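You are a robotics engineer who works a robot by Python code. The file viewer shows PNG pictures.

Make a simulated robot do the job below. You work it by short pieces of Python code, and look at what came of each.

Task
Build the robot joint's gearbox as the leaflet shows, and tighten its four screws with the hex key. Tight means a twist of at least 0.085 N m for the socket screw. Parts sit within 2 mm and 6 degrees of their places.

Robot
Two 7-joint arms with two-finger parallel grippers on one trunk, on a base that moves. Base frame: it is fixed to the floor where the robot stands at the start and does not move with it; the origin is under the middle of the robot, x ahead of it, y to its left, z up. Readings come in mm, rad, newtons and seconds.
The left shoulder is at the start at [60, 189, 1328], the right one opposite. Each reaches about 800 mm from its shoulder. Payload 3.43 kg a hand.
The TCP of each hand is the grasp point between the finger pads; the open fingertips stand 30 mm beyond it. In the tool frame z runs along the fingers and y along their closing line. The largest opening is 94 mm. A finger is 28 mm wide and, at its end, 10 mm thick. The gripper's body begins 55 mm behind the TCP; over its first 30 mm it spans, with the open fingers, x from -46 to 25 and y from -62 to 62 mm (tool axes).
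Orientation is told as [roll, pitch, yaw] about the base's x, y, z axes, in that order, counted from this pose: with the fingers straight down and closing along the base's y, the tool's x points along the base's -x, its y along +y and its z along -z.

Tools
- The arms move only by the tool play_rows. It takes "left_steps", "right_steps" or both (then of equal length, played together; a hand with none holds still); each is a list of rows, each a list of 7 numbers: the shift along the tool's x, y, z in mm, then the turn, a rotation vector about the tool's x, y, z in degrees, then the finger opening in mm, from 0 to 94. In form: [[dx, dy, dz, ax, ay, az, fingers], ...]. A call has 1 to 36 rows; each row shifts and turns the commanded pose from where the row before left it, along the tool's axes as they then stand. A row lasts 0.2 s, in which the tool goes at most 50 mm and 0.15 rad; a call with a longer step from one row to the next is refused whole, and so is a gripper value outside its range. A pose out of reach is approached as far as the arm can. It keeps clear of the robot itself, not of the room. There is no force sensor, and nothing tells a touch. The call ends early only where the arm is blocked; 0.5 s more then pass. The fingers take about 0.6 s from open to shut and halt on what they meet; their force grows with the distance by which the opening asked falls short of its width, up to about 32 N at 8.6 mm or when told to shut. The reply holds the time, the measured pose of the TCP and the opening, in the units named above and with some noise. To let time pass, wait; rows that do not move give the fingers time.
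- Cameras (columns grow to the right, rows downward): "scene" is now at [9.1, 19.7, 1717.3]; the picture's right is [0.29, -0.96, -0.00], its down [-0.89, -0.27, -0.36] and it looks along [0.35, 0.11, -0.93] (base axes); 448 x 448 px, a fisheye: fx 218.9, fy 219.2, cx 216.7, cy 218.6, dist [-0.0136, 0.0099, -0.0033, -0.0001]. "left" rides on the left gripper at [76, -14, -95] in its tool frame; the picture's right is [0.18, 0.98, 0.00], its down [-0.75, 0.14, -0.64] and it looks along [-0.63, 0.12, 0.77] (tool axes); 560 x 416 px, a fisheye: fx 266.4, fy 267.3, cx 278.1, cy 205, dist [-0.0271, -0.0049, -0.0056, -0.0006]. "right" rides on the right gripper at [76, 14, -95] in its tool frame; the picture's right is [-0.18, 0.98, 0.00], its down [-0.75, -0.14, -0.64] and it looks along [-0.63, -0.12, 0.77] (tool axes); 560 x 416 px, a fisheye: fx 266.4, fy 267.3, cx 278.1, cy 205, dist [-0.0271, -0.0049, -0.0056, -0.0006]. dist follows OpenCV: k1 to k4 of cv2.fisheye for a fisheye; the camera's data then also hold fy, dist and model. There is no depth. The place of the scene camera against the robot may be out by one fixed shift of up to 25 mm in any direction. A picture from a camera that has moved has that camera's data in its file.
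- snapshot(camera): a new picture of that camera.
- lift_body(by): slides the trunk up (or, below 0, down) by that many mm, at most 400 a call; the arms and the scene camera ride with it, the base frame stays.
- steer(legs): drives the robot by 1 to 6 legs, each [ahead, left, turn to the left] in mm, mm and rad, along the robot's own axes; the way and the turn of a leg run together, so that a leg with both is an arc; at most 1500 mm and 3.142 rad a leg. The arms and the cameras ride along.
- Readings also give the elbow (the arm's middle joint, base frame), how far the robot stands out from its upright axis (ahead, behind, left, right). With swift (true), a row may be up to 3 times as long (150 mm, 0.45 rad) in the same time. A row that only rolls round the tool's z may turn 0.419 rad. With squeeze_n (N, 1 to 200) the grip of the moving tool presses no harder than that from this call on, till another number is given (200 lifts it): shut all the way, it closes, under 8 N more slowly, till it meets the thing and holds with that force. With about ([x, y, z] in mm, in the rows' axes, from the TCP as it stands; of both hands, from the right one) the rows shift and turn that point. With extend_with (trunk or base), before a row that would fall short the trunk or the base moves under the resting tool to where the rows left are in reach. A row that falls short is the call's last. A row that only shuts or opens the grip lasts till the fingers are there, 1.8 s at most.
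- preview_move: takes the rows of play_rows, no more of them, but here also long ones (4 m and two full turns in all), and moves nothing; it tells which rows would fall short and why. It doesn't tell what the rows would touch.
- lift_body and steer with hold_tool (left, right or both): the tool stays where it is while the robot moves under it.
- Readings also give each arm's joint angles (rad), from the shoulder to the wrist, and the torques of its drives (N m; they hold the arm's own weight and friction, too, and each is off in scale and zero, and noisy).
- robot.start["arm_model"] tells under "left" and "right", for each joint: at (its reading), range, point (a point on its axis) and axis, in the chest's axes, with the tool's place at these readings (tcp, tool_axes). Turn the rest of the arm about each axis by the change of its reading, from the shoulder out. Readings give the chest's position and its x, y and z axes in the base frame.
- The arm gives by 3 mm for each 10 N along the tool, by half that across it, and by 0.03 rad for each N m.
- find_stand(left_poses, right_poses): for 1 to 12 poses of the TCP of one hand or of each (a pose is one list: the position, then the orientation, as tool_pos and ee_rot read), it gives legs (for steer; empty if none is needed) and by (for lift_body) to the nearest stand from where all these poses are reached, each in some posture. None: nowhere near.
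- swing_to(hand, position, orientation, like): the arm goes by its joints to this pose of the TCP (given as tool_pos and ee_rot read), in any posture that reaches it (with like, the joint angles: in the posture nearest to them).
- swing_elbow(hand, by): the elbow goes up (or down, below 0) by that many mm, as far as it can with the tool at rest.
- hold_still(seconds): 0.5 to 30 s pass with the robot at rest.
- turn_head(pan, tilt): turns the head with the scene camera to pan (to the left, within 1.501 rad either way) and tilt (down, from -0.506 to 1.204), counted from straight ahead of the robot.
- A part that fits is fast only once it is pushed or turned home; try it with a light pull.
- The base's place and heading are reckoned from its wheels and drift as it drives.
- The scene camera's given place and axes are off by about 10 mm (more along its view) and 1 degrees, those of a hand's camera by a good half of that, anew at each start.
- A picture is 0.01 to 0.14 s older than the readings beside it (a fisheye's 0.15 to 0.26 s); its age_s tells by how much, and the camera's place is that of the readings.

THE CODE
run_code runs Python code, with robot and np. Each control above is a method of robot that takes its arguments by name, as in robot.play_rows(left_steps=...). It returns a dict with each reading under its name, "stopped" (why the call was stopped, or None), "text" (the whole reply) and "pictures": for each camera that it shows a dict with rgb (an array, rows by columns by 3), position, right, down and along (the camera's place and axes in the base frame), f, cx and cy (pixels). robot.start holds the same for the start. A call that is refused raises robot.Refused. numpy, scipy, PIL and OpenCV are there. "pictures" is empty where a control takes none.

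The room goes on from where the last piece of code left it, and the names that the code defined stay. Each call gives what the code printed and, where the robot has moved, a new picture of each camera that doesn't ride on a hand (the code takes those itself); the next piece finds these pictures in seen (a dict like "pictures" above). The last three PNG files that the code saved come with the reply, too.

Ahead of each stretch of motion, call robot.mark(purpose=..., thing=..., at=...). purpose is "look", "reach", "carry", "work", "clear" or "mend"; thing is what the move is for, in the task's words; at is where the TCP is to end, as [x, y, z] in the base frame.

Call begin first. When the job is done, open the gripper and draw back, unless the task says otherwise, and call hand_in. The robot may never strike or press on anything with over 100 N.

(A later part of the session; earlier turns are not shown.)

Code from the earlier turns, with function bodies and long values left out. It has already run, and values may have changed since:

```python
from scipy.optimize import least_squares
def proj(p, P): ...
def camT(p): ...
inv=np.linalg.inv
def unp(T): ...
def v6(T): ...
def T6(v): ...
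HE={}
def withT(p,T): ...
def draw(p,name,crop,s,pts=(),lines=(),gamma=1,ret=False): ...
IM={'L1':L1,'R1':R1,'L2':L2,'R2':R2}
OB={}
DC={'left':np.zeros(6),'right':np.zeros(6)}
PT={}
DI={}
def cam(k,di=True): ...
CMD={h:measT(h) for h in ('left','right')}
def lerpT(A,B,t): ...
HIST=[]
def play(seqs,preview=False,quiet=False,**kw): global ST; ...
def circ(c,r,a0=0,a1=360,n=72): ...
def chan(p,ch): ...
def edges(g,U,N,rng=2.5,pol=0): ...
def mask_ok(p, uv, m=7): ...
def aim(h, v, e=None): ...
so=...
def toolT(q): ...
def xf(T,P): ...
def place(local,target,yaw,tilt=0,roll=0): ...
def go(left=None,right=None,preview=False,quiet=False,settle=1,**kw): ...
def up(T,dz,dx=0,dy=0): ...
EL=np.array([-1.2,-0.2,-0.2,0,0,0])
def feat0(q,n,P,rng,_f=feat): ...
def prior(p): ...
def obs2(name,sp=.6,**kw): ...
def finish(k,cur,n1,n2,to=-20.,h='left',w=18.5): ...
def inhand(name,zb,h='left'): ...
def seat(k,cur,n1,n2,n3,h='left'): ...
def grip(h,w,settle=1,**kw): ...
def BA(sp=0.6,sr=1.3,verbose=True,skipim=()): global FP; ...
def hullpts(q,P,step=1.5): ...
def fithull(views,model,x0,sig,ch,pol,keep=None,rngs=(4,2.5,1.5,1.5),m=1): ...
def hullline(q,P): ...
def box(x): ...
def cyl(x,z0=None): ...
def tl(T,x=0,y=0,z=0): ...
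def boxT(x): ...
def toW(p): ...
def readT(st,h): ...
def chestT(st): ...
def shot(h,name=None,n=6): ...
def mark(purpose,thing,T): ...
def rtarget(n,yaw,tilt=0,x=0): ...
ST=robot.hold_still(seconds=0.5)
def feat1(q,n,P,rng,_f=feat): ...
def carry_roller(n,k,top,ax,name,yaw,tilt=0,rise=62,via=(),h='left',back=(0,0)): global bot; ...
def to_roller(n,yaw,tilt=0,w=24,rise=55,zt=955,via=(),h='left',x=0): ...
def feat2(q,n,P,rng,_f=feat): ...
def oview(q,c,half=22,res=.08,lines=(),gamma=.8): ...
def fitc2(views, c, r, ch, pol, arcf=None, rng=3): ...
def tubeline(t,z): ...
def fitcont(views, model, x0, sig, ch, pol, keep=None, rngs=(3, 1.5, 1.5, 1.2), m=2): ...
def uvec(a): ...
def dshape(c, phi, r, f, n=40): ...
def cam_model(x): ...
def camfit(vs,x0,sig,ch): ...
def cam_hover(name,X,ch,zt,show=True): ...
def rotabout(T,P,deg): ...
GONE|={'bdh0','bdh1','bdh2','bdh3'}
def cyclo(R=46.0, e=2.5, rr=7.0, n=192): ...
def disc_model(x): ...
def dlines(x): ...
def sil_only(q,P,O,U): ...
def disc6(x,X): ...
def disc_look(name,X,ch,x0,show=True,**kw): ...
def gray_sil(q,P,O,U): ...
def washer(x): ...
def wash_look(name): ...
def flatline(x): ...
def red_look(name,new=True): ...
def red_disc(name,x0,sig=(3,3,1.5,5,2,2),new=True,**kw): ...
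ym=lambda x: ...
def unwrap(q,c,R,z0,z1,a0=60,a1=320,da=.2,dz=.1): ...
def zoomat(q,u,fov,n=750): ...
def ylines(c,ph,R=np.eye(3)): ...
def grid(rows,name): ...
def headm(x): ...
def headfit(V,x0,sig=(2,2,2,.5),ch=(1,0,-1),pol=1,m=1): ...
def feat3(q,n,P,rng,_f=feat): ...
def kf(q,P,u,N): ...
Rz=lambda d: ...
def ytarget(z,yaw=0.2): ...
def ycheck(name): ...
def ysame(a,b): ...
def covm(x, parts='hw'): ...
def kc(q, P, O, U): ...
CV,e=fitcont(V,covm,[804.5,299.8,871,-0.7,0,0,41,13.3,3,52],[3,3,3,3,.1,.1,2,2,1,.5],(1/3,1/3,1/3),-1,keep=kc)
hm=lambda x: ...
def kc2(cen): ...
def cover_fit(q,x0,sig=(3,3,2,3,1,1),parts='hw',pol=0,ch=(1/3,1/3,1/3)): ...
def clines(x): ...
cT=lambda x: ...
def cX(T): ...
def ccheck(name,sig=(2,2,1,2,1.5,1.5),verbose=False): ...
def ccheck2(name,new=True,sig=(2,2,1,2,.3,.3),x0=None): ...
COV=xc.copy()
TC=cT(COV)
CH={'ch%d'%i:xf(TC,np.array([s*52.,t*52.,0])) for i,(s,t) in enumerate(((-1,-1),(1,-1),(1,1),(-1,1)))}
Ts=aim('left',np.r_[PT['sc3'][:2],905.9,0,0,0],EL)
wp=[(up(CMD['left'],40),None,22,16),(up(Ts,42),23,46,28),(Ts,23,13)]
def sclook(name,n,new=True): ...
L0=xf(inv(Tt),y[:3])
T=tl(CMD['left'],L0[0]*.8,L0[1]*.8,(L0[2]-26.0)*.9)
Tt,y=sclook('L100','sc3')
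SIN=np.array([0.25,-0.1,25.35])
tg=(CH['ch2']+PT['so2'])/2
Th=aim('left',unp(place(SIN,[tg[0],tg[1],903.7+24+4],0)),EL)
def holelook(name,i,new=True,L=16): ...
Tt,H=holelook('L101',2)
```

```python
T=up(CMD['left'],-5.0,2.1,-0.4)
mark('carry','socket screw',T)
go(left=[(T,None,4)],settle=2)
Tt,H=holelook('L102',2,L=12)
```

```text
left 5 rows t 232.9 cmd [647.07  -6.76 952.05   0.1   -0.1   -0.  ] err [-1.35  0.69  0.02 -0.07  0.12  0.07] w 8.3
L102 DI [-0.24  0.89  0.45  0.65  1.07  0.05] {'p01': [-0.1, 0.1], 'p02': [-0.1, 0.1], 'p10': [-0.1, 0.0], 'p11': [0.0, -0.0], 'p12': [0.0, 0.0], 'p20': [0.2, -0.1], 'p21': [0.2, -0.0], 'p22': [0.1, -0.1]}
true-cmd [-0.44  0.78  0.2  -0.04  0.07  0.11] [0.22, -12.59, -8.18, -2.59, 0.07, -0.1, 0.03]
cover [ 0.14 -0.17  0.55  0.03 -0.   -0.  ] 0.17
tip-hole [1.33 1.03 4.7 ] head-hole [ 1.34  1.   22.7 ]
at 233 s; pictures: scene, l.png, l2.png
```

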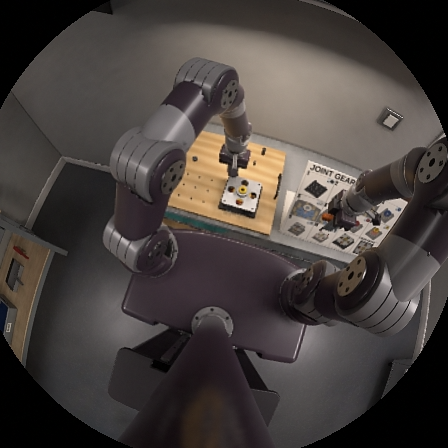

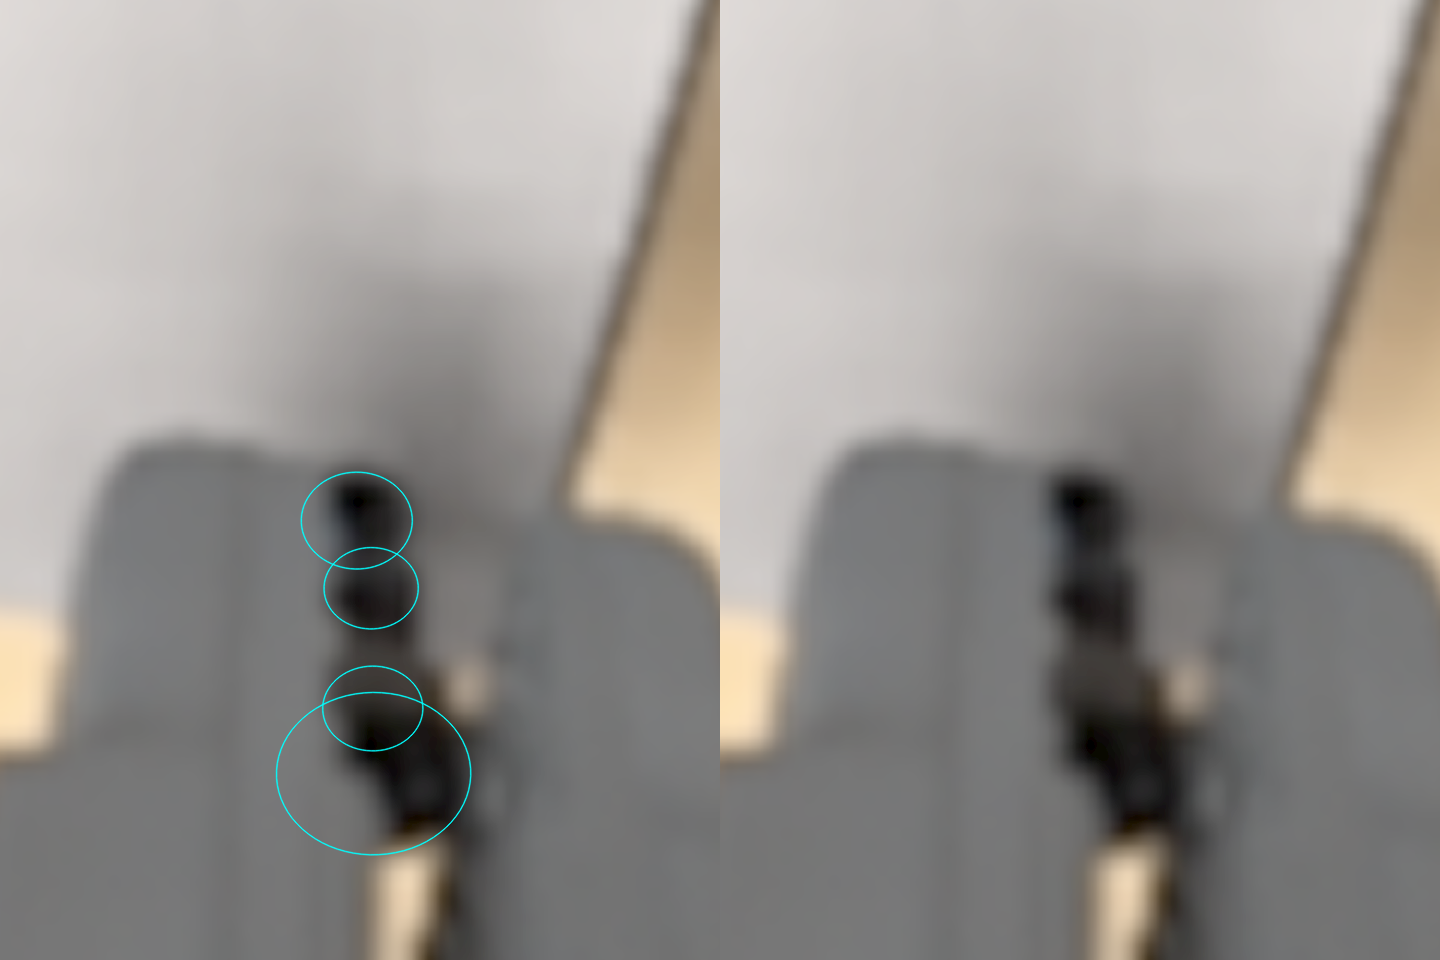

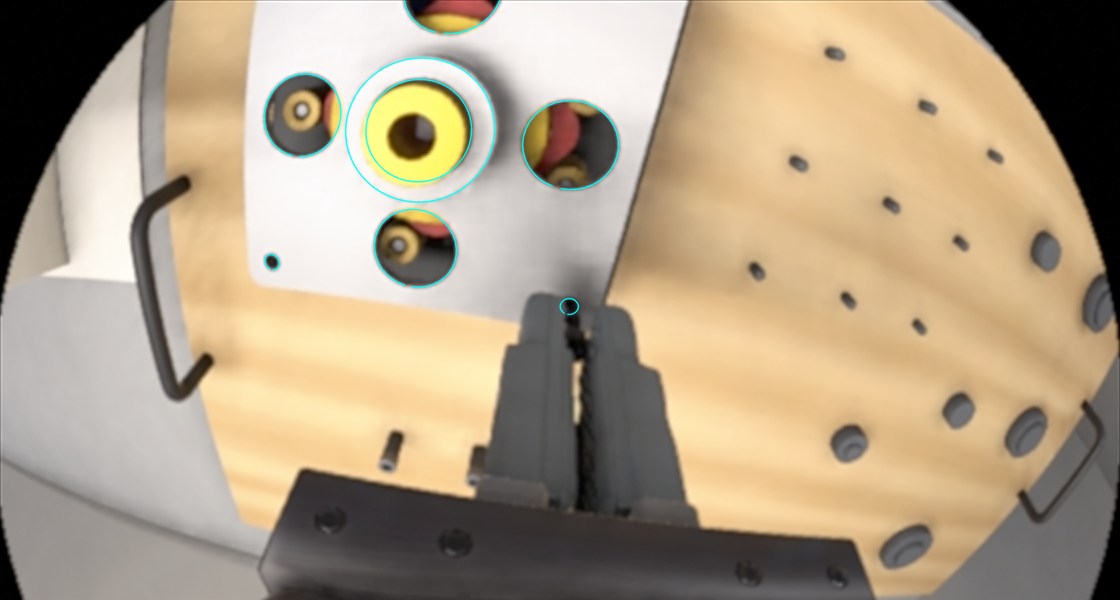

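```python
HO=np.array([(-52,-52,0),(52,-52,0),(52,52,0),(-52,52,0)],float)
def covpts(holes=(0,1,2,3),outer=True):
    a=np.arange(0,360,10.); b=np.arange(0,360,20.); P=[];O=[];S=[]
    for k in range(4): P.append(CV[6]*uvec(90.*k)+CV[7]*uvec(a)); O.append(-uvec(a)); S.append(np.zeros(len(a)))
    for i in holes: P.append(HO[i]+CV[8]*uvec(b)); O.append(-uvec(b)); S.append(np.ones(len(b)))
    if outer:
        s=np.linspace(-50,50,21)
        for k in range(4): P.append(CW[0]*uvec(90.*k)+s[:,None]*uvec(90.*k+90)); O.append(np.tile(uvec(90.*k),(21,1))); S.append(np.ones(21)*2)
    return np.concatenate(P),np.concatenate(O),np.concatenate(S)
CW=[61.]
def joint(name,holes=(0,1,2,3),sc=(.25,.25,.25),hide=None,verbose=True,skip=()):
    p=IM[name]; h=p['h']; q=obs2(name,verbose=False,skip=skip); T0=prior(p); K=HE[h]; Tc=lambda d:T0@inv(K)@T6(d)@K
    ob={n:v for (i,n),v in OB.items() if i==name}
    X=np.array([PT[n] for n in ob]).reshape(-1,3); U0=np.array([ob[n][0] for n in ob]).reshape(-1,2); S0=np.array([ob[n][1] for n in ob])
    P0,O0,S=covpts(holes); x=np.r_[v6(K@inv(T0)@camT(q)@inv(K)),0,0,0,0,0,0]
    def cov(x): return cT(COV+np.r_[x[6:8],0,x[8],0,0])
    g=chan(p,None)
    for rng in (3,1.5,1.2):
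        q=withT(p,Tc(x[:6])); C=cov(x); P=xf(C,P0+O0*x[9:12][S.astype(int)][:,None]); O=O0@C[:3,:3].T
        U=proj(q,P); t=proj(q,P+.01*np.cross([0,0,1.],O))-U; N=np.stack([t[:,1],-t[:,0]],-1); N/=np.linalg.norm(N,axis=1)[:,None]; N*=np.sign(((proj(q,P+.01*O)-U)*N).sum(1))[:,None]
        ok=np.array([mask_ok(q,u,2) for u in U]); d=q['position']-P
        for z in (5,9,14): ok&=np.linalg.norm((P+d*(z/d[:,2])[:,None])[:,:2]-COV[:2],axis=1)>23
        ok&=np.linalg.norm((P+d*(20/d[:,2])[:,None])[:,:2]-COV[:2],axis=1)>16
        ok&=(S<2)|((d*O).sum(1)>5)
        if hide: ok&=hide(q,P,U)
        s,w=edges(g,U,N,rng,-1); w=np.clip(w/(np.percentile(w[ok],70)+1e-9),0,1)*ok; Q=U+s[:,None]*N
        def f(x):
            q=withT(p,Tc(x[:6])); P=xf(cov(x),P0+O0*x[9:12][S.astype(int)][:,None])
            return np.r_[((proj(q,P)-Q)*N).sum(1)*w/np.where(S==2,1.0,.5),((proj(q,X)-U0)/S0[:,None]).ravel() if len(X) else [],x[:6]/np.array([.8]*3+[2.]*3),x[6:9]/sc,x[9:12]/[.2,.3,1.]]
        so_=least_squares(f,x,loss='soft_l1',f_scale=.8); x=so_.x
    T=Tc(x[:6]); DI[name]=v6(inv(p['T']@T6(DC[h]))@T); q=withT(p,T)
    if verbose: print(name,'n',len(X),int(ok.sum()),'cover d',x[6:9],'edge',x[9:12],'rms',round(float(np.sqrt(np.mean((so_.fun[:len(P0)][ok]*.5)**2))),2),'true-cmd',unp(toolT(q))-unp(p['cmd']))
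    return q,cov(x)
for k in ('L101','L102'):
    q,C=joint(k,holes=(0,1,3)); Tt=toolT(q); print('  head-hole',xf(Tt,SIN)-xf(C,HO[2]),'head-post',xf(Tt,SIN)-PT['so2'])
for k in ('L97','L98'): q,C=joint(k)
```

```text
L101 n 8 143 cover d [ 0.15 -0.01 -0.02] edge [-0.13  0.07  0.  ] rms 0.13 true-cmd [-2.14  0.    1.14 -0.07  0.09  0.1 ]
  head-hole [-2.5  0.5 29.2] head-post [-2.36  0.42 34.31]
L102 n 8 132 cover d [ 0.09 -0.01 -0.01] edge [-0.13  0.1   0.  ] rms 0.13 true-cmd [-0.51  0.94 -0.09 -0.07  0.07  0.12]
  head-hole [ 1.3   1.04 22.97] head-post [ 1.37  0.96 28.09]
L97 n 8 150 cover d [-0.11 -0.03  0.2 ] edge [-0.18 -0.04  1.28] rms 0.15 true-cmd [-0.27 -0.49  0.89 -0.05  0.31 -0.03]
L98 n 8 144 cover d [ 0.05 -0.03  0.02] edge [-0.18 -0.03  1.29] rms 0.14 true-cmd [-0.26 -0.46  0.05 -0.27  0.24 -0.  ]
at 233 s; pictures: none, as the robot has not moved
```

```python
print(ST['text'])
print(ST.keys())
for s in HIST[-14:]: print(s['clock'],s['left_joint angles'],s['right_joint angles'])
```

```text
clock: 232.9
left_tool_pos: [612.3, -208.2, 952.5]
left_ee_rot: [0.001, 0.001, -0.312]
left_gripper_width: 8.3
left_joint angles: [-0.278, 0.634, 0.449, 1.628, -0.003, 0.431, 0.288]
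left_joint torques: [0.22, -12.59, -8.18, -2.59, 0.07, -0.1, 0.03]
left_elbow: [492.2, -127.5, 1390.6]
right_tool_pos: [371.6, -482.4, 1060.2]
right_ee_rot: [0.003, 0.002, 1.251]
right_gripper_width: 21.3
right_joint angles: [0.278, -0.075, 0.606, 2.164, -0.007, 0.447, -1.841]
right_joint torques: [-0.08, -8.2, -9.05, -5.01, 0.08, 0.11, -0.03]
right_elbow: [251.5, -400.4, 1496.9]
left joints allow a turn about the tool's z of: [3.142, -2.618]
trunk travel left (down, up): [-790.0, 200.0]
robot x, y, heading: [166.2, -142.2, -0.314]
stands out: [491.0, 249.0, 269.0, 361.0]
chest position: [170.2, -147.7, 1217.0]
chest axes: [[0.9498, -0.3128, -0.0014], [0.3128, 0.9498, 0.0005], [0.0011, -0.0009, 1.0]]
head pan, tilt: [0.297, 1.201]
dict_keys(['stopped', 'text', 'clock', 'left_tool_pos', 'left_ee_rot', 'left_gripper_width', 'left_joint angles', 'left_joint torques', 'left_elbow', 'right_tool_pos', 'right_ee_rot', 'right_gripper_width', 'right_joint angles', 'right_joint torques', 'right_elbow', "left joints allow a turn about the tool's z of", 'trunk travel left (down, up)', 'robot x, y, heading', 'stands out', 'chest position', 'chest axes', 'head pan, tilt', 'pictures', 'odo'])
207.0 [-0.496, 0.372, 0.794, 1.695, -0.492, 0.129, 0.85] [0.276, -0.073, 0.606, 2.162, -0.007, 0.449, -1.84]
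208.9 [-0.497, 0.367, 0.857, 1.641, -0.534, 0.127, 0.895] [0.276, -0.073, 0.606, 2.162, -0.007, 0.447, -1.84]
209.7 [-0.499, 0.36, 0.874, 1.628, -0.546, 0.127, 0.908] [0.276, -0.073, 0.606, 2.162, -0.007, 0.447, -1.84]
210.6 [-0.499, 0.36, 0.883, 1.621, -0.552, 0.127, 0.913] [0.276, -0.073, 0.606, 2.162, -0.007, 0.449, -1.84]
214.8 [0.365, 1.354, 0.047, 0.801, 0.037, 0.873, -0.382] [0.278, -0.077, 0.606, 2.166, -0.007, 0.447, -1.841]
215.9 [0.363, 1.358, 0.045, 0.798, 0.037, 0.876, -0.38] [0.278, -0.077, 0.606, 2.166, -0.007, 0.447, -1.841]
220.5 [-0.473, 0.483, 0.497, 1.82, -0.11, 0.278, 0.583] [0.276, -0.073, 0.606, 2.162, -0.007, 0.447, -1.841]
222.6 [-0.476, 0.553, 0.529, 1.773, -0.143, 0.225, 0.63] [0.276, -0.075, 0.606, 2.164, -0.007, 0.447, -1.841]
223.7 [-0.476, 0.56, 0.532, 1.772, -0.145, 0.215, 0.623] [0.276, -0.073, 0.606, 2.162, -0.007, 0.447, -1.84]
224.7 [-0.478, 0.562, 0.532, 1.77, -0.145, 0.216, 0.623] [0.276, -0.073, 0.606, 2.162, -0.007, 0.447, -1.84]
227.6 [-0.084, 1.051, 0.26, 1.161, 0.002, 0.665, 0.087] [0.278, -0.077, 0.606, 2.166, -0.007, 0.447, -1.841]
229.2 [-0.086, 1.061, 0.257, 1.15, -0.007, 0.668, 0.098] [0.278, -0.075, 0.606, 2.164, -0.007, 0.447, -1.841]
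231.8 [-0.283, 0.611, 0.45, 1.649, -0.003, 0.429, 0.291] [0.278, -0.075, 0.606, 2.164, -0.007, 0.447, -1.841]
232.9 [-0.278, 0.634, 0.449, 1.628, -0.003, 0.431, 0.288] [0.278, -0.075, 0.606, 2.164, -0.007, 0.447, -1.841]
at 233 s; pictures: none, as the robot has not moved
```

```python
ims=[zoomat(cam('R3'),(379,76),9,500),zoomat(cam('R9'),(215,25),9,500),zoomat(cam('R3'),(403,36),20,500)]
ims2=[draw(cam(k),'l.png',(270,140,305,175),15,gamma=.5,ret=True) for k in ('L100','L101','L102')]
grid([ims,ims2],'y.png')
```

```text
at 233 s; pictures: y.png
```

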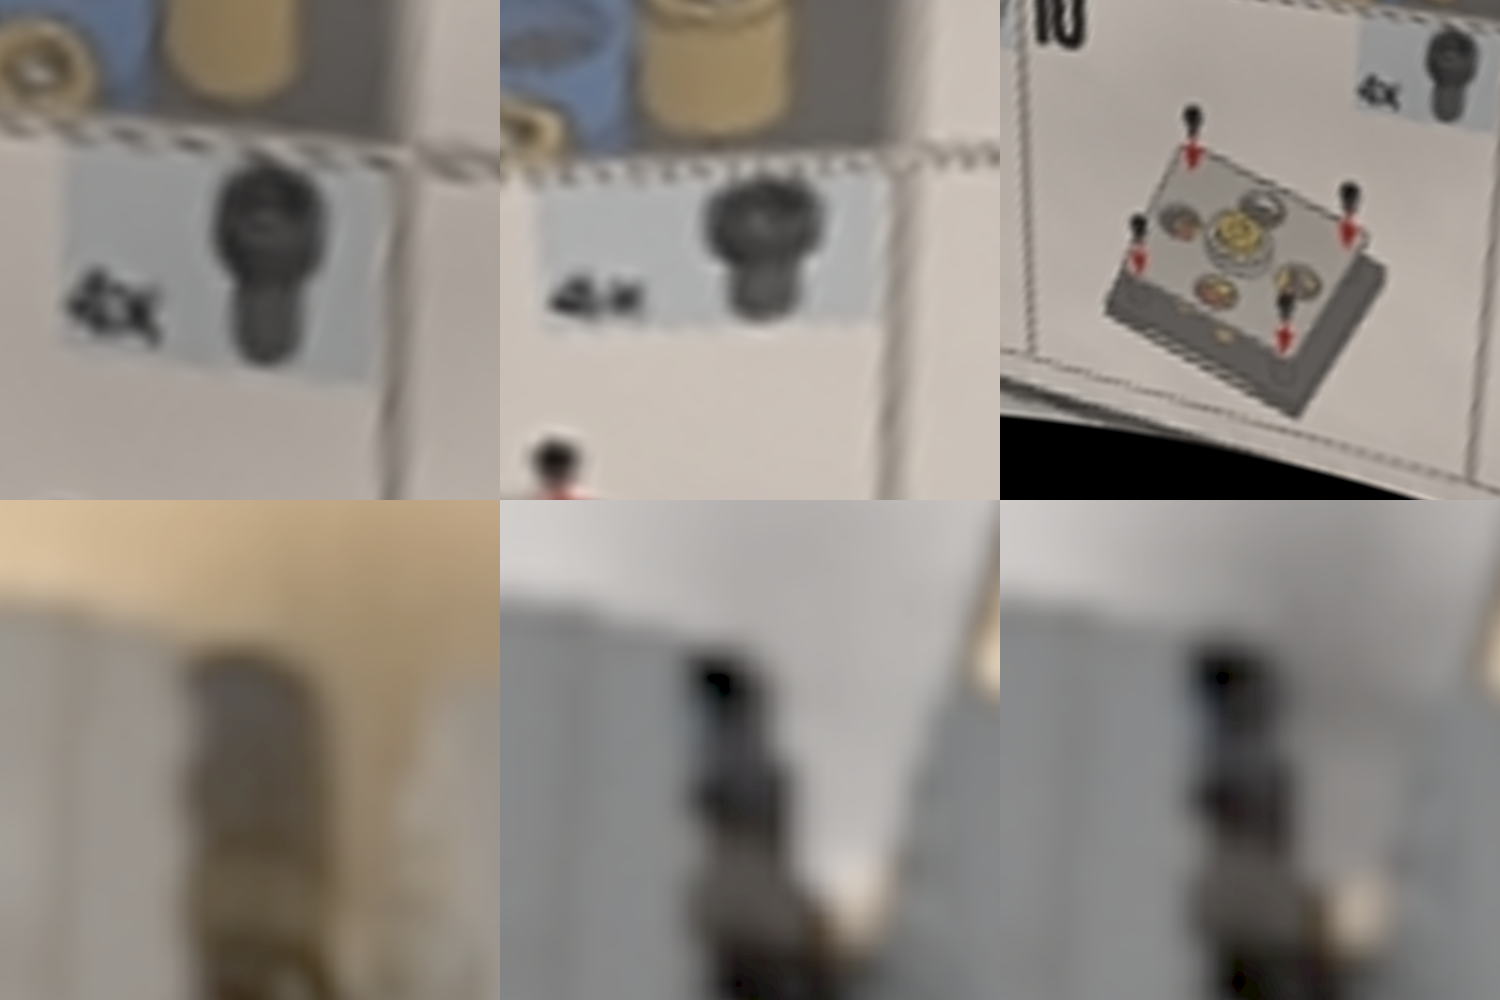

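```python
def holelook(name,i,new=True,L=12,holes=None):
    if new: shot('left',name,12)
    q,C=joint(name,holes=[j for j in range(4) if j!=i and j not in SDONE] if holes is None else holes); Tt=toolT(q); print(ST['left_joint torques'],ST['left_gripper_width'])
    H=xf(C,HO[i]); tip=xf(Tt,SIN+[0,0,6+L]); print('tip-hole',tip-H,'tip-post',tip-PT[so[i]])
    ls=[circ(H,3),circ(tip,2.5),circ(xf(Tt,SIN+[0,0,6]),2.5),circ(xf(Tt,SIN),4.7)]
    a=draw(q,'l.png',(260,125,315,190),12,lines=ls,gamma=.6,ret=True); b=draw(q,'l.png',(260,125,315,190),12,gamma=.6,ret=True); grid([[a,b]],'l.png')
    return Tt,H,tip
SDONE=set()
T=up(CMD['left'],-3.3,-1.0,-0.8)
mark('carry','socket screw',T)
play({'left':[(lerpT(CMD['left'],T,.6),0),(T,0),(T,0),(T,0)]})
Tt,H,tip=holelook('L103',2)
```

```text
left 4 rows t 233.8 cmd [646.07  -7.56 948.75   0.1   -0.1   -0.  ] err [-1.12  0.01  1.07 -0.14  0.09  0.  ] w 8.3
L103 n 8 134 cover d [ 0.1   0.01 -0.01] edge [-0.15  0.09  0.  ] rms 0.13 true-cmd [-0.57  0.52  0.54 -0.08  0.09  0.09]
[0.13, -12.23, -8.22, -2.83, 0.1, -0.03, -0.02] 8.3
Traceback (most recent call last):
  File "code135", line 12, in <module>
    Tt,H,tip=holelook('L103',2)
             ~~~~~~~~^^^^^^^^^^
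  File "code135", line 4, in holelook
    H=xf(C,HO[i]); tip=xf(Tt,SIN+[0,0,6+L]); print('tip-hole',tip-H,'tip-post',tip-PT[so[i]])
                                                                                      ~~^^^
KeyError: 2
at 234 s; pictures: scene
```

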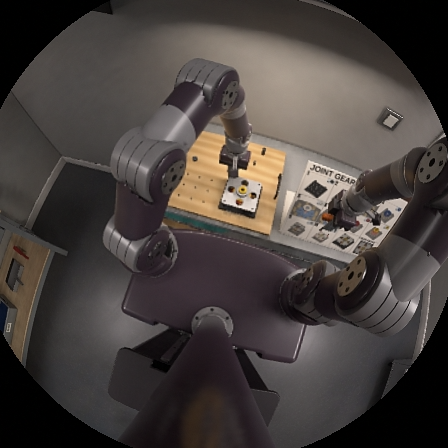

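```python
print(so); SO=['so0','so1','so2','so3']
def holelook(name,i,new=True,L=12,holes=None):
    if new: shot('left',name,12)
    q,C=joint(name,holes=[j for j in range(4) if j!=i and j not in SDONE] if holes is None else holes); Tt=toolT(q); print(ST['left_joint torques'],ST['left_gripper_width'])
    H=xf(C,HO[i]); tip=xf(Tt,SIN+[0,0,6+L]); print('tip-hole',tip-H,'tip-post',tip-PT[SO[i]])
    ls=[circ(H,3),circ(tip,2.5),circ(xf(Tt,SIN+[0,0,6]),2.5),circ(xf(Tt,SIN),4.7)]
    a=draw(q,'l.png',(260,125,315,190),12,lines=ls,gamma=.6,ret=True); b=draw(q,'l.png',(260,125,315,190),12,gamma=.6,ret=True); grid([[a,b]],'l.png')
    return Tt,H,tip
Tt,H,tip=holelook('L103',2,new=False)
```

```text
{'so0': {'R1': (660, 157), 'R2': (697, 208), 'L1': (244, 119), 'L2': (163, 155)}, 'so1': {'R1': (673, 284), 'R2': (705, 368), 'L1': (247, 226), 'L2': (176, 284)}, 'so2': {'R1': (795, 270), 'R2': (854, 347), 'L1': (346, 236), 'L2': (288, 298)}, 'so3': {'R1': (795, 147), 'R2': (870, 197), 'L1': (352, 117), 'L2': (284, 150)}}
L103 n 8 134 cover d [ 0.1   0.01 -0.01] edge [-0.15  0.09  0.  ] rms 0.13 true-cmd [-0.57  0.52  0.54 -0.08  0.09  0.09]
[0.13, -12.23, -8.22, -2.83, 0.1, -0.03, -0.02] 8.3
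tip-hole [ 0.23 -0.19  2.31] tip-post [ 0.31 -0.24  7.42]
at 234 s; pictures: l.png
```

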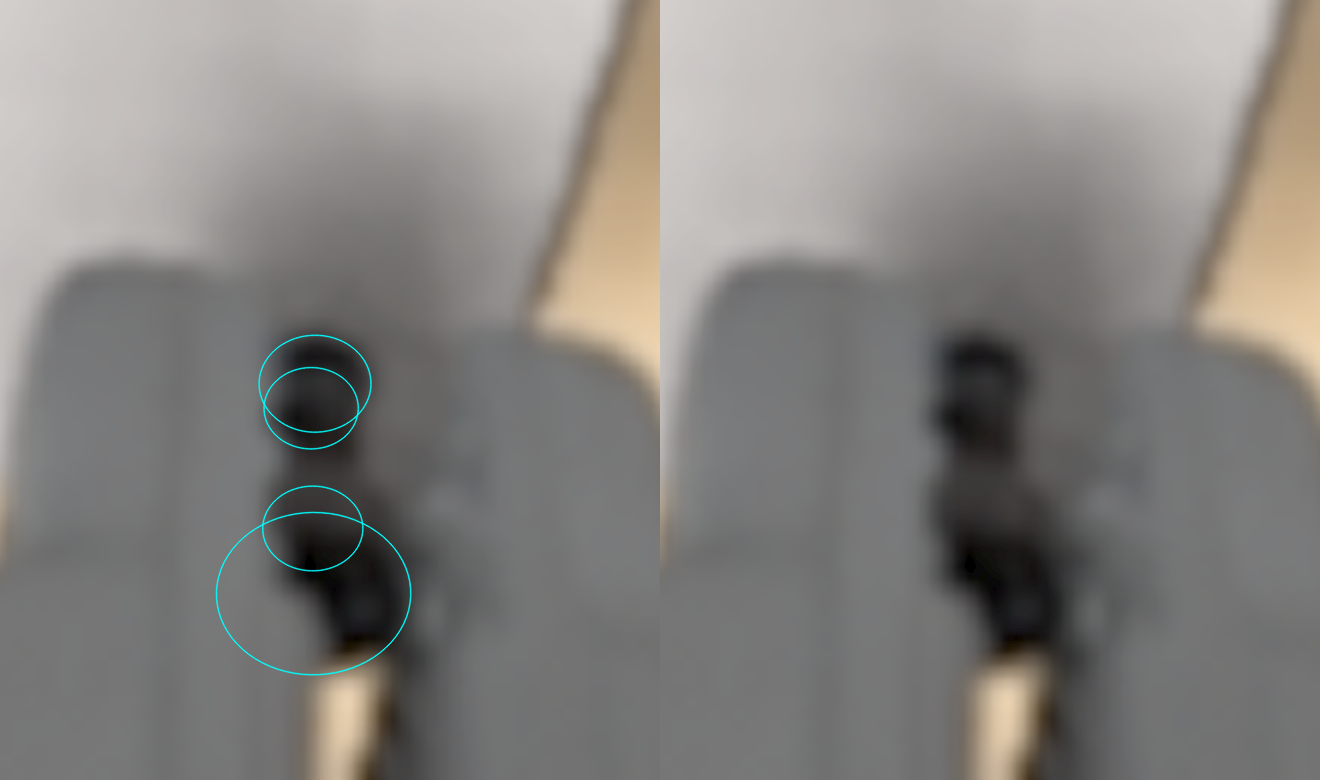

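```python
T=up(CMD['left'],-8.5,0,0.1)
mark('carry','socket screw',T)
go(left=[(T,None,3)],settle=2)
Tt,H,tip=holelook('L104',2)
```

```text
left 7 rows t 235.3 cmd [646.07  -7.46 940.25   0.1   -0.1   -0.  ] err [-0.72 -1.34  3.64 -0.17  0.14  0.04] w 8.3
L104 n 8 132 cover d [ 0.24 -0.08 -0.28] edge [-0.15  0.08  0.  ] rms 0.12 true-cmd [-0.07 -0.26  3.44 -0.1   0.19  0.05]
[0.11, -10.02, -6.37, -2.09, 0.17, -0.27, -0.05] 8.3
tip-hole [ 0.42 -0.56 -3.29] tip-post [ 0.88 -0.95  1.82]
at 235 s; pictures: scene, l.png
```

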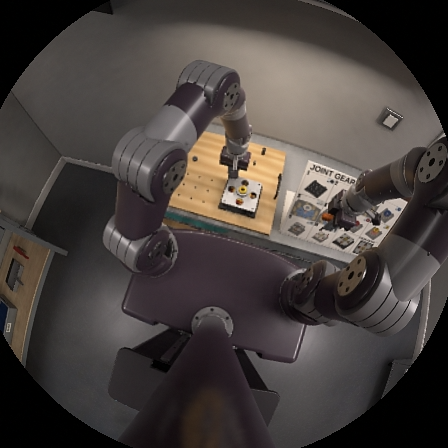

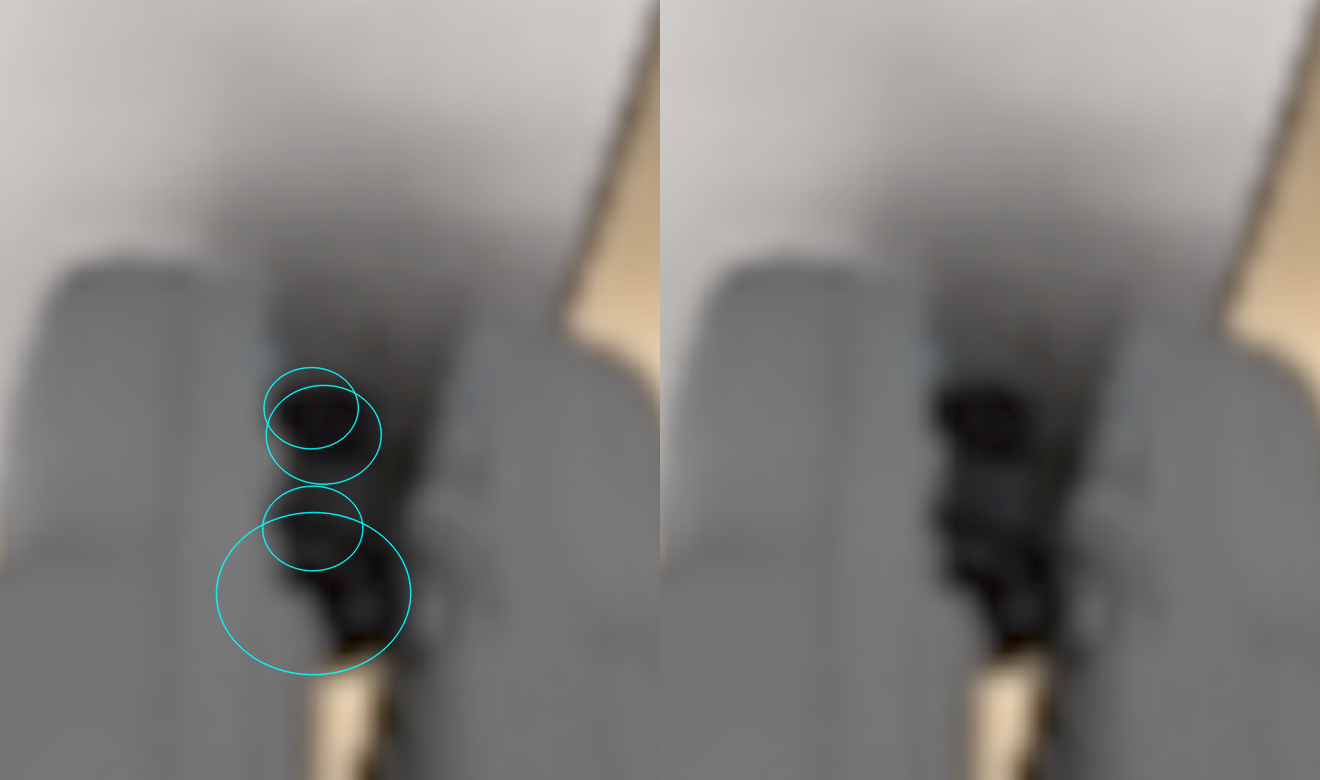

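```python
T=up(CMD['left'],1.5,-0.8,0.8)
mark('carry','socket screw',T)
play({'left':[(up(CMD['left'],1.5,-0.3,0.3),0),(T,0),(T,0),(T,0)]})
Tt,H,tip=holelook('L105',2,L=14)
```

```text
left 4 rows t 236.2 cmd [645.27  -6.66 941.75   0.1   -0.1   -0.  ] err [ 0.18 -2.09  2.16 -0.17  0.08  0.03] w 8.3
L105 n 8 132 cover d [ 0.21 -0.07 -0.31] edge [-0.15  0.1   0.  ] rms 0.12 true-cmd [ 0.74 -1.05  1.99 -0.1   0.15  0.04]
[0.21, -10.66, -7.02, -2.42, 0.12, -0.24, -0.02] 8.3
tip-hole [ 0.41 -0.54 -5.25] tip-post [ 0.87 -0.95 -0.13]
at 236 s; pictures: scene, l.png
```

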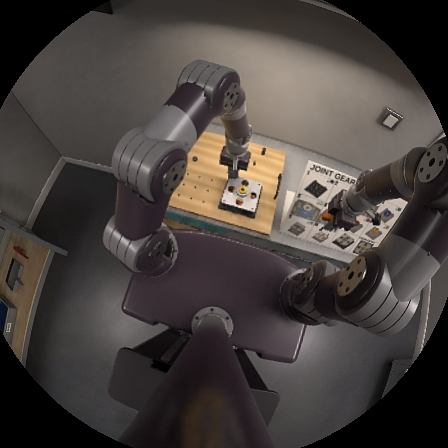

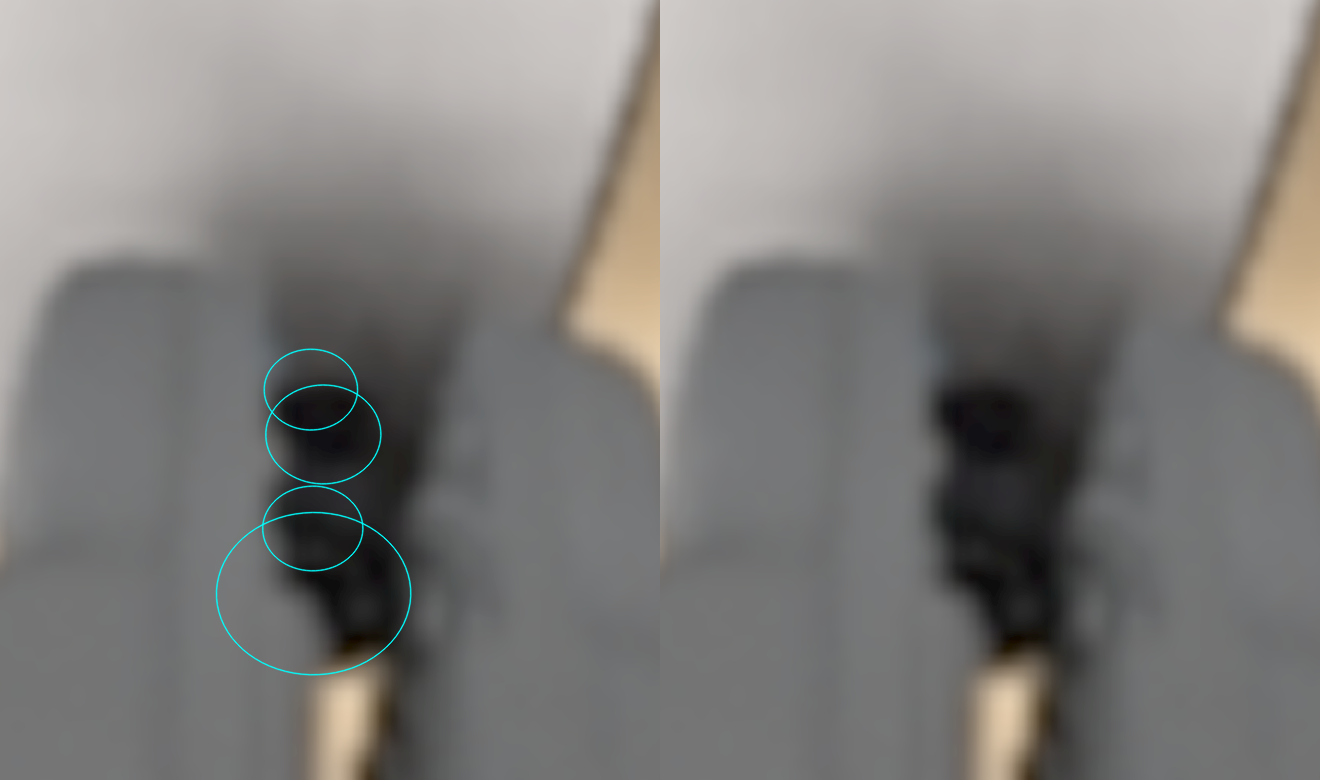

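```python
T=up(CMD['left'],2.2,0.3,-0.3)
mark('carry','socket screw',T)
play({'left':[(T,0),(T,0),(T,0)]})
Tt,H,tip=holelook('L106',2,L=14)
```

```text
left 3 rows t 236.9 cmd [645.57  -6.96 943.95   0.1   -0.1   -0.  ] err [-0.36 -1.63  0.1  -0.17  0.03  0.03] w 8.3
L106 n 8 132 cover d [ 0.18 -0.1  -0.32] edge [-0.14  0.13  0.  ] rms 0.12 true-cmd [ 0.54 -0.7  -0.14 -0.1   0.11  0.05]
[0.07, -12.6, -8.22, -2.55, 0.03, -0.13, 0.03] 8.3
tip-hole [ 0.5  -0.44 -5.18] tip-post [ 0.93 -0.89 -0.06]
at 237 s; pictures: scene, l.png
```

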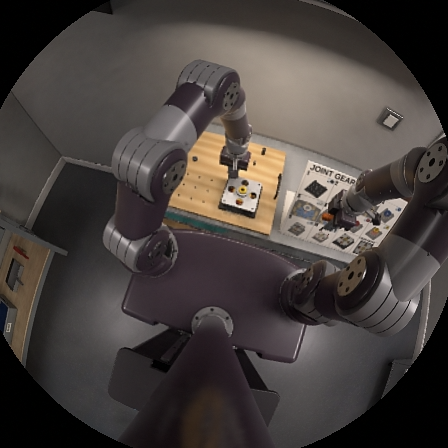

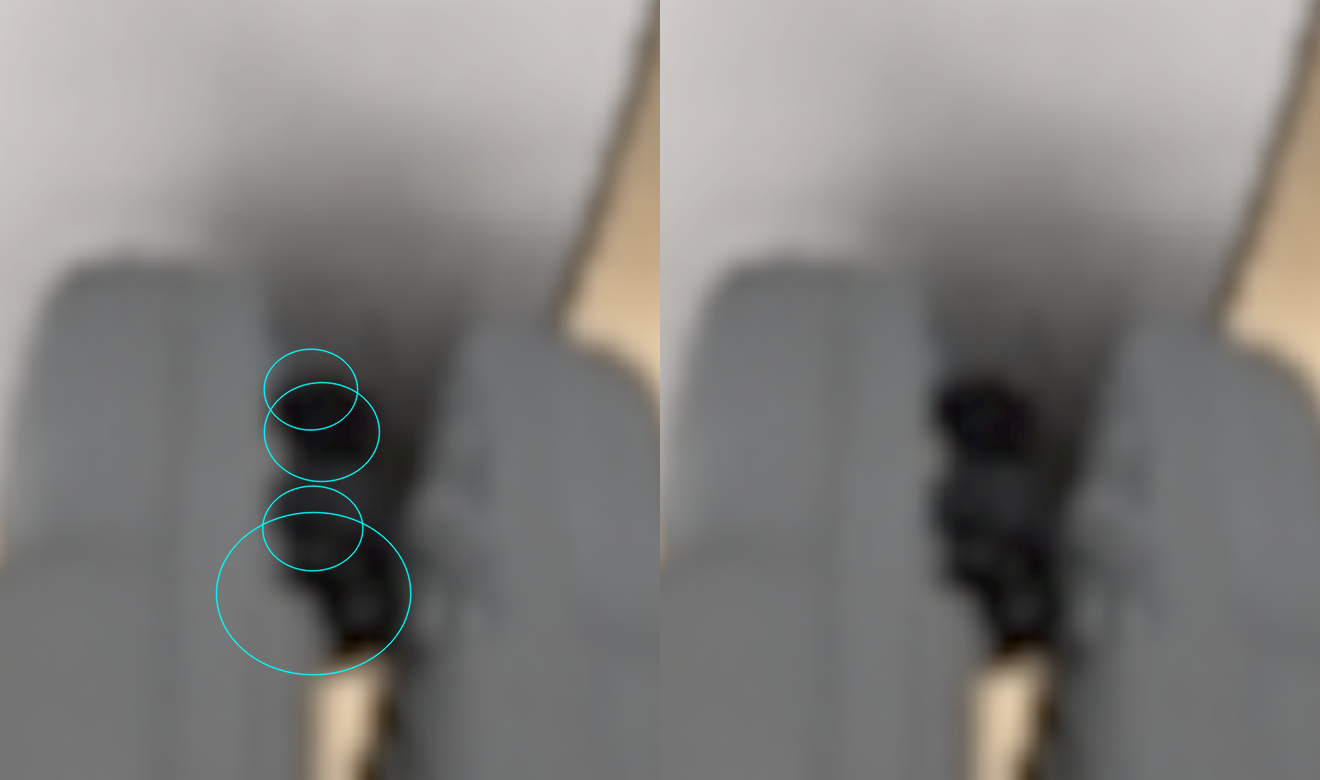

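```python
T=up(CMD['left'],0.3,-0.9,0.9)
mark('carry','socket screw',T)
play({'left':[(T,0),(T,0),(T,0)]})
Tt,H,tip=holelook('L107',2,L=14)
```

```text
left 3 rows t 237.6 cmd [644.67  -6.06 944.25   0.1   -0.1   -0.  ] err [-0.22 -0.87  0.39 -0.17  0.03  0.04] w 8.3
L107 n 8 134 cover d [ 0.23 -0.05 -0.31] edge [-0.14  0.09  0.  ] rms 0.13 true-cmd [ 0.51 -0.81  0.01 -0.1   0.11  0.05]
[-0.2, -12.69, -8.32, -2.59, 0.03, 0.03, 0.04] 8.3
tip-hole [-0.48  0.31 -4.73] tip-post [ 0.01 -0.09  0.39]
at 238 s; pictures: scene, l.png
```

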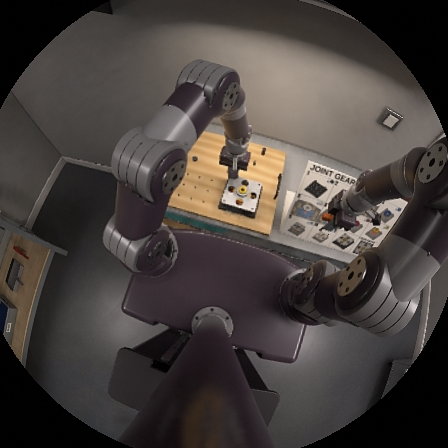

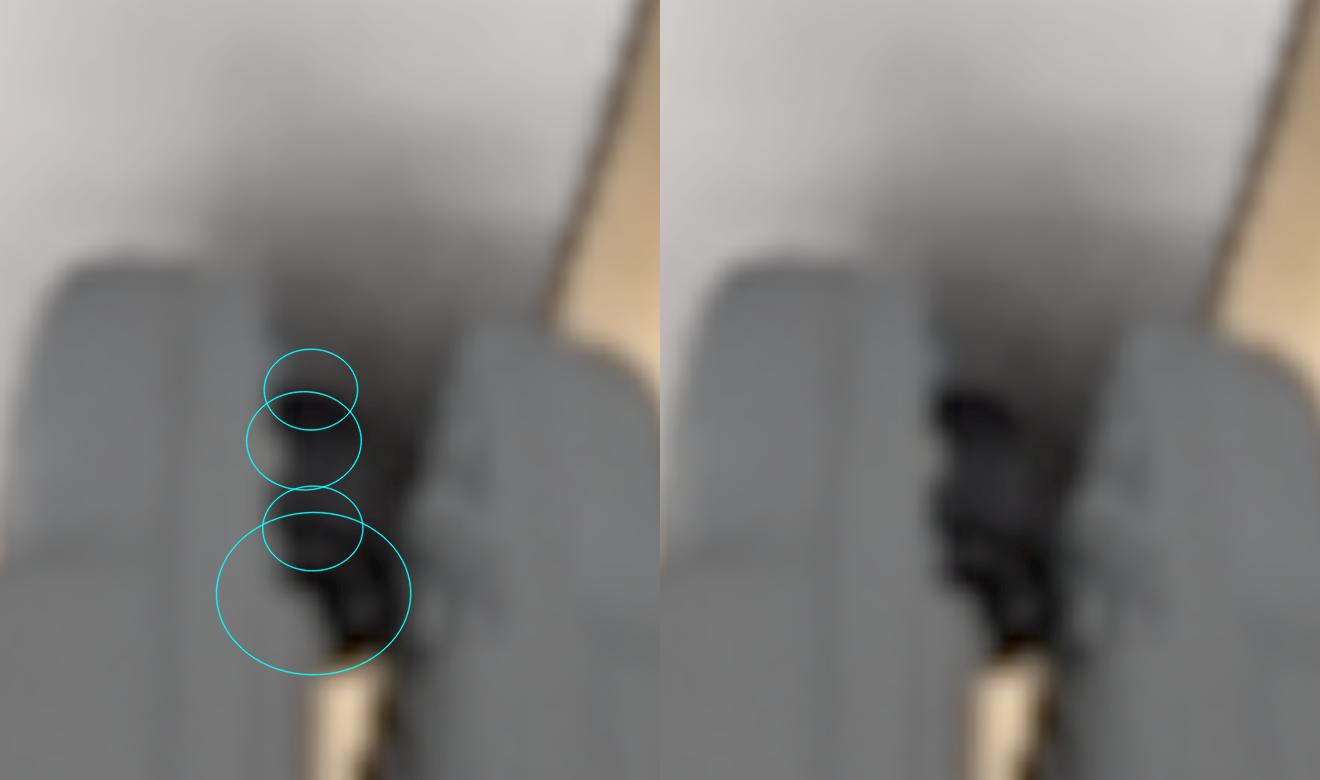

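```python
T=up(CMD['left'],-2.6)
mark('carry','socket screw',T)
play({'left':[(lerpT(CMD['left'],T,.4),0),(lerpT(CMD['left'],T,.75),0),(T,0),(T,0),(T,0)]})
Tt,H,tip=holelook('L108',2,L=14)
```

```text
left 5 rows t 238.7 cmd [644.67  -6.06 941.65   0.1   -0.1   -0.  ] err [-0.31 -0.49 -0.98 -0.03 -0.03  0.02] w 8.3
L108 n 8 134 cover d [ 0.3  -0.09 -0.24] edge [-0.15  0.08  0.  ] rms 0.13 true-cmd [ 0.23 -0.21  0.22 -0.08  0.07  0.05]
[0.61, -12.2, -8.58, -2.88, 0.04, -0.16, -0.06] 8.3
tip-hole [-0.79  0.87 -7.12] tip-post [-0.31  0.5  -2.01]
at 239 s; pictures: scene, l.png
```

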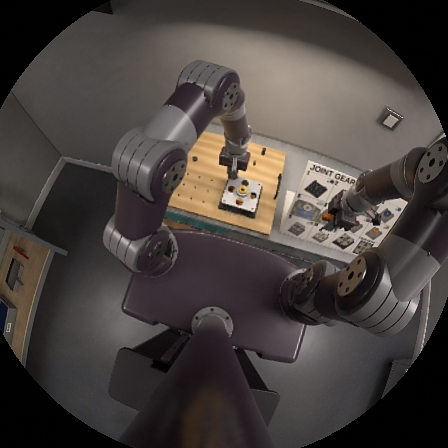

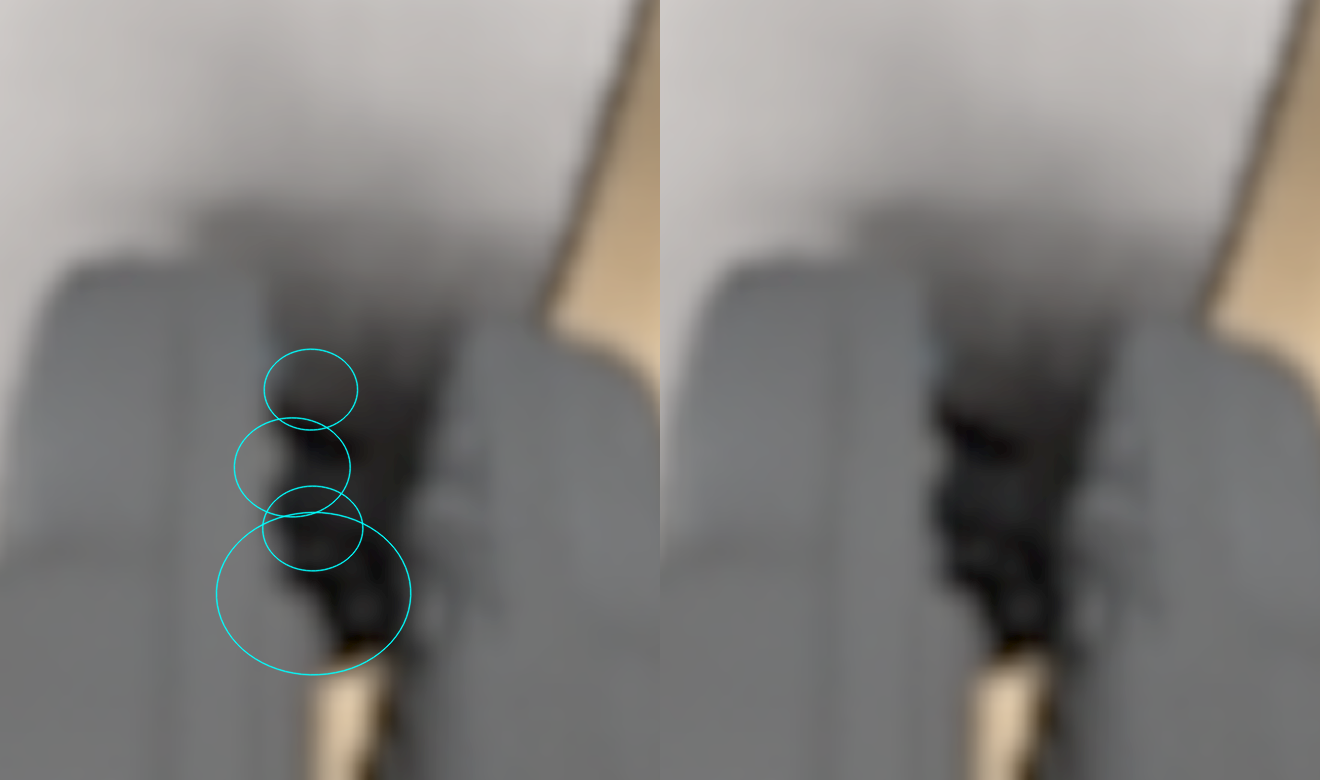

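```python
T=up(CMD['left'],-4.0,0.1,-0.2)
mark('carry','socket screw',T)
go(left=[(T,None,2)],settle=2)
Tt,H,tip=holelook('L109',2,L=14)
```

```text
left 6 rows t 240.0 cmd [644.77  -6.26 937.65   0.1   -0.1   -0.  ] err [-1.65 -1.64  1.13 -0.15 -0.02  0.06] w 8.3
L109 n 8 134 cover d [ 0.23 -0.08 -0.23] edge [-0.16  0.1   0.  ] rms 0.12 true-cmd [-0.39 -0.23  1.33 -0.09  0.03  0.08]
[-0.13, -11.43, -7.83, -2.98, 0.07, -0.64, 0.03] 8.3
tip-hole [ -1.27   0.66 -10.01] tip-post [-0.85  0.31 -4.89]
at 240 s; pictures: scene, l.png
```

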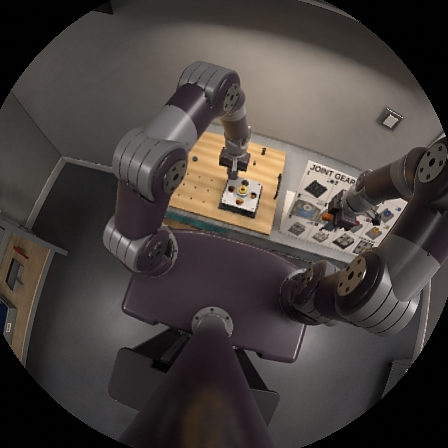

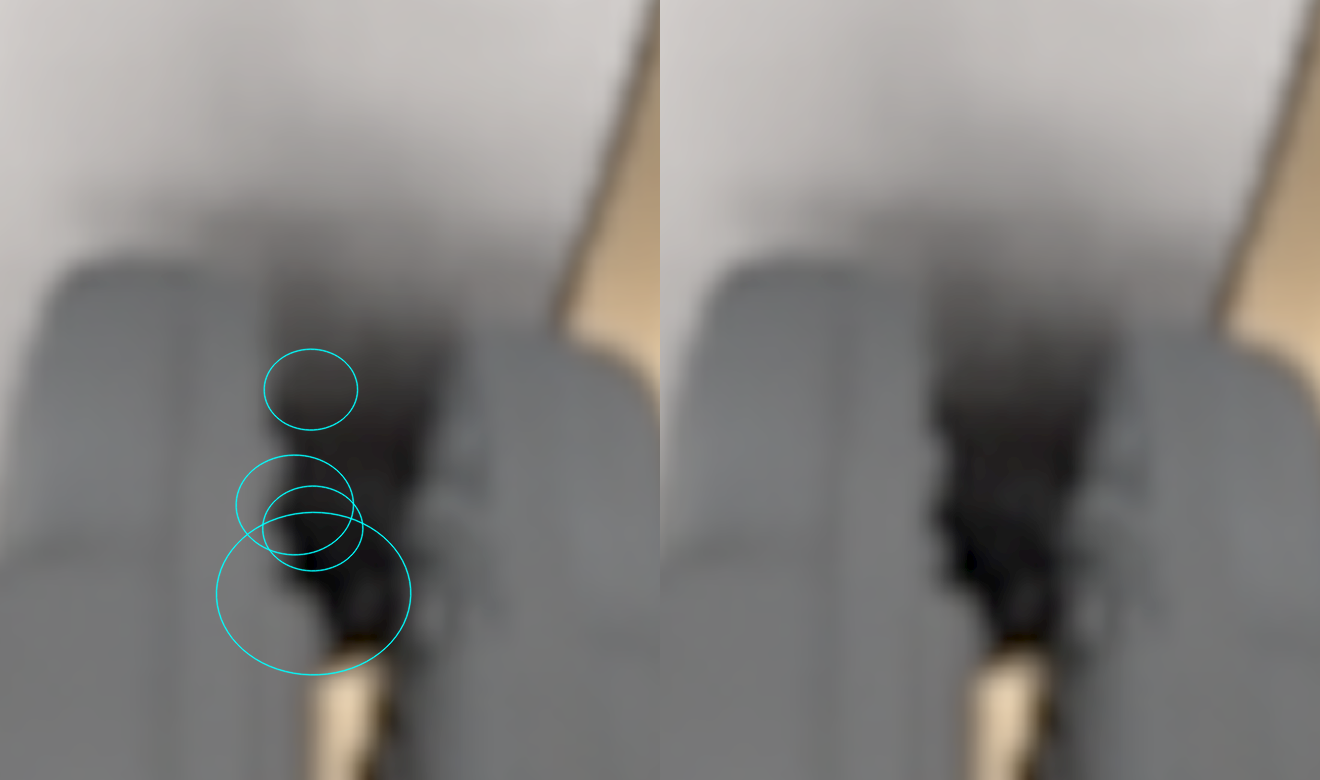

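```python
T=CMD['left']; mark('clear','socket screw',T)
play({'left':[(T,23)]*3})
shot('left','L110',12); q,C=joint('L110',holes=[0,1,3]); Tt=toolT(q)
P=PT['so2']
def headz(q,P,zs=(905,917),ch=None,pol=1):
    best=[]
    for z in np.arange(zs[0],zs[1],2.):
        x,e=fithull([q],headm,np.r_[P[:2],z,4.7],(.05,.05,3,.05),ch,pol,keep=lambda q,X,u,N:X[:,2]>z-4.0,rngs=(2,1.5,1.2),m=0); best.append((round(e,2),round(x[2],2)))
    return best
print(headz(q,P))
ls=[circ(np.r_[P[:2],z],4.7) for z in (903.7,909.7,913.7)]
a=draw(q,'l.png',(255,125,320,195),11,lines=ls,gamma=.6,ret=True); b=draw(q,'l.png',(255,125,320,195),11,gamma=.6,ret=True); grid([[a,b]],'l.png')
```

```text
left 3 rows t 241.0 cmd [644.77  -6.26 937.65   0.1   -0.1   -0.  ] err [ 0.38 -0.72 -0.26 -0.17  0.06 -0.37] w 22.6
L110 n 8 134 cover d [ 0.19 -0.22 -0.25] edge [-0.16  0.09  0.  ] rms 0.13 true-cmd [-0.09  0.25 -0.36 -0.09  0.13 -0.3 ]
[(0.24, np.float64(904.63)), (0.33, np.float64(907.61)), (0.2, np.float64(907.83)), (0.17, np.float64(912.58)), (0.1, np.float64(912.61)), (0.11, np.float64(912.63))]
at 241 s; pictures: scene, l.png
```

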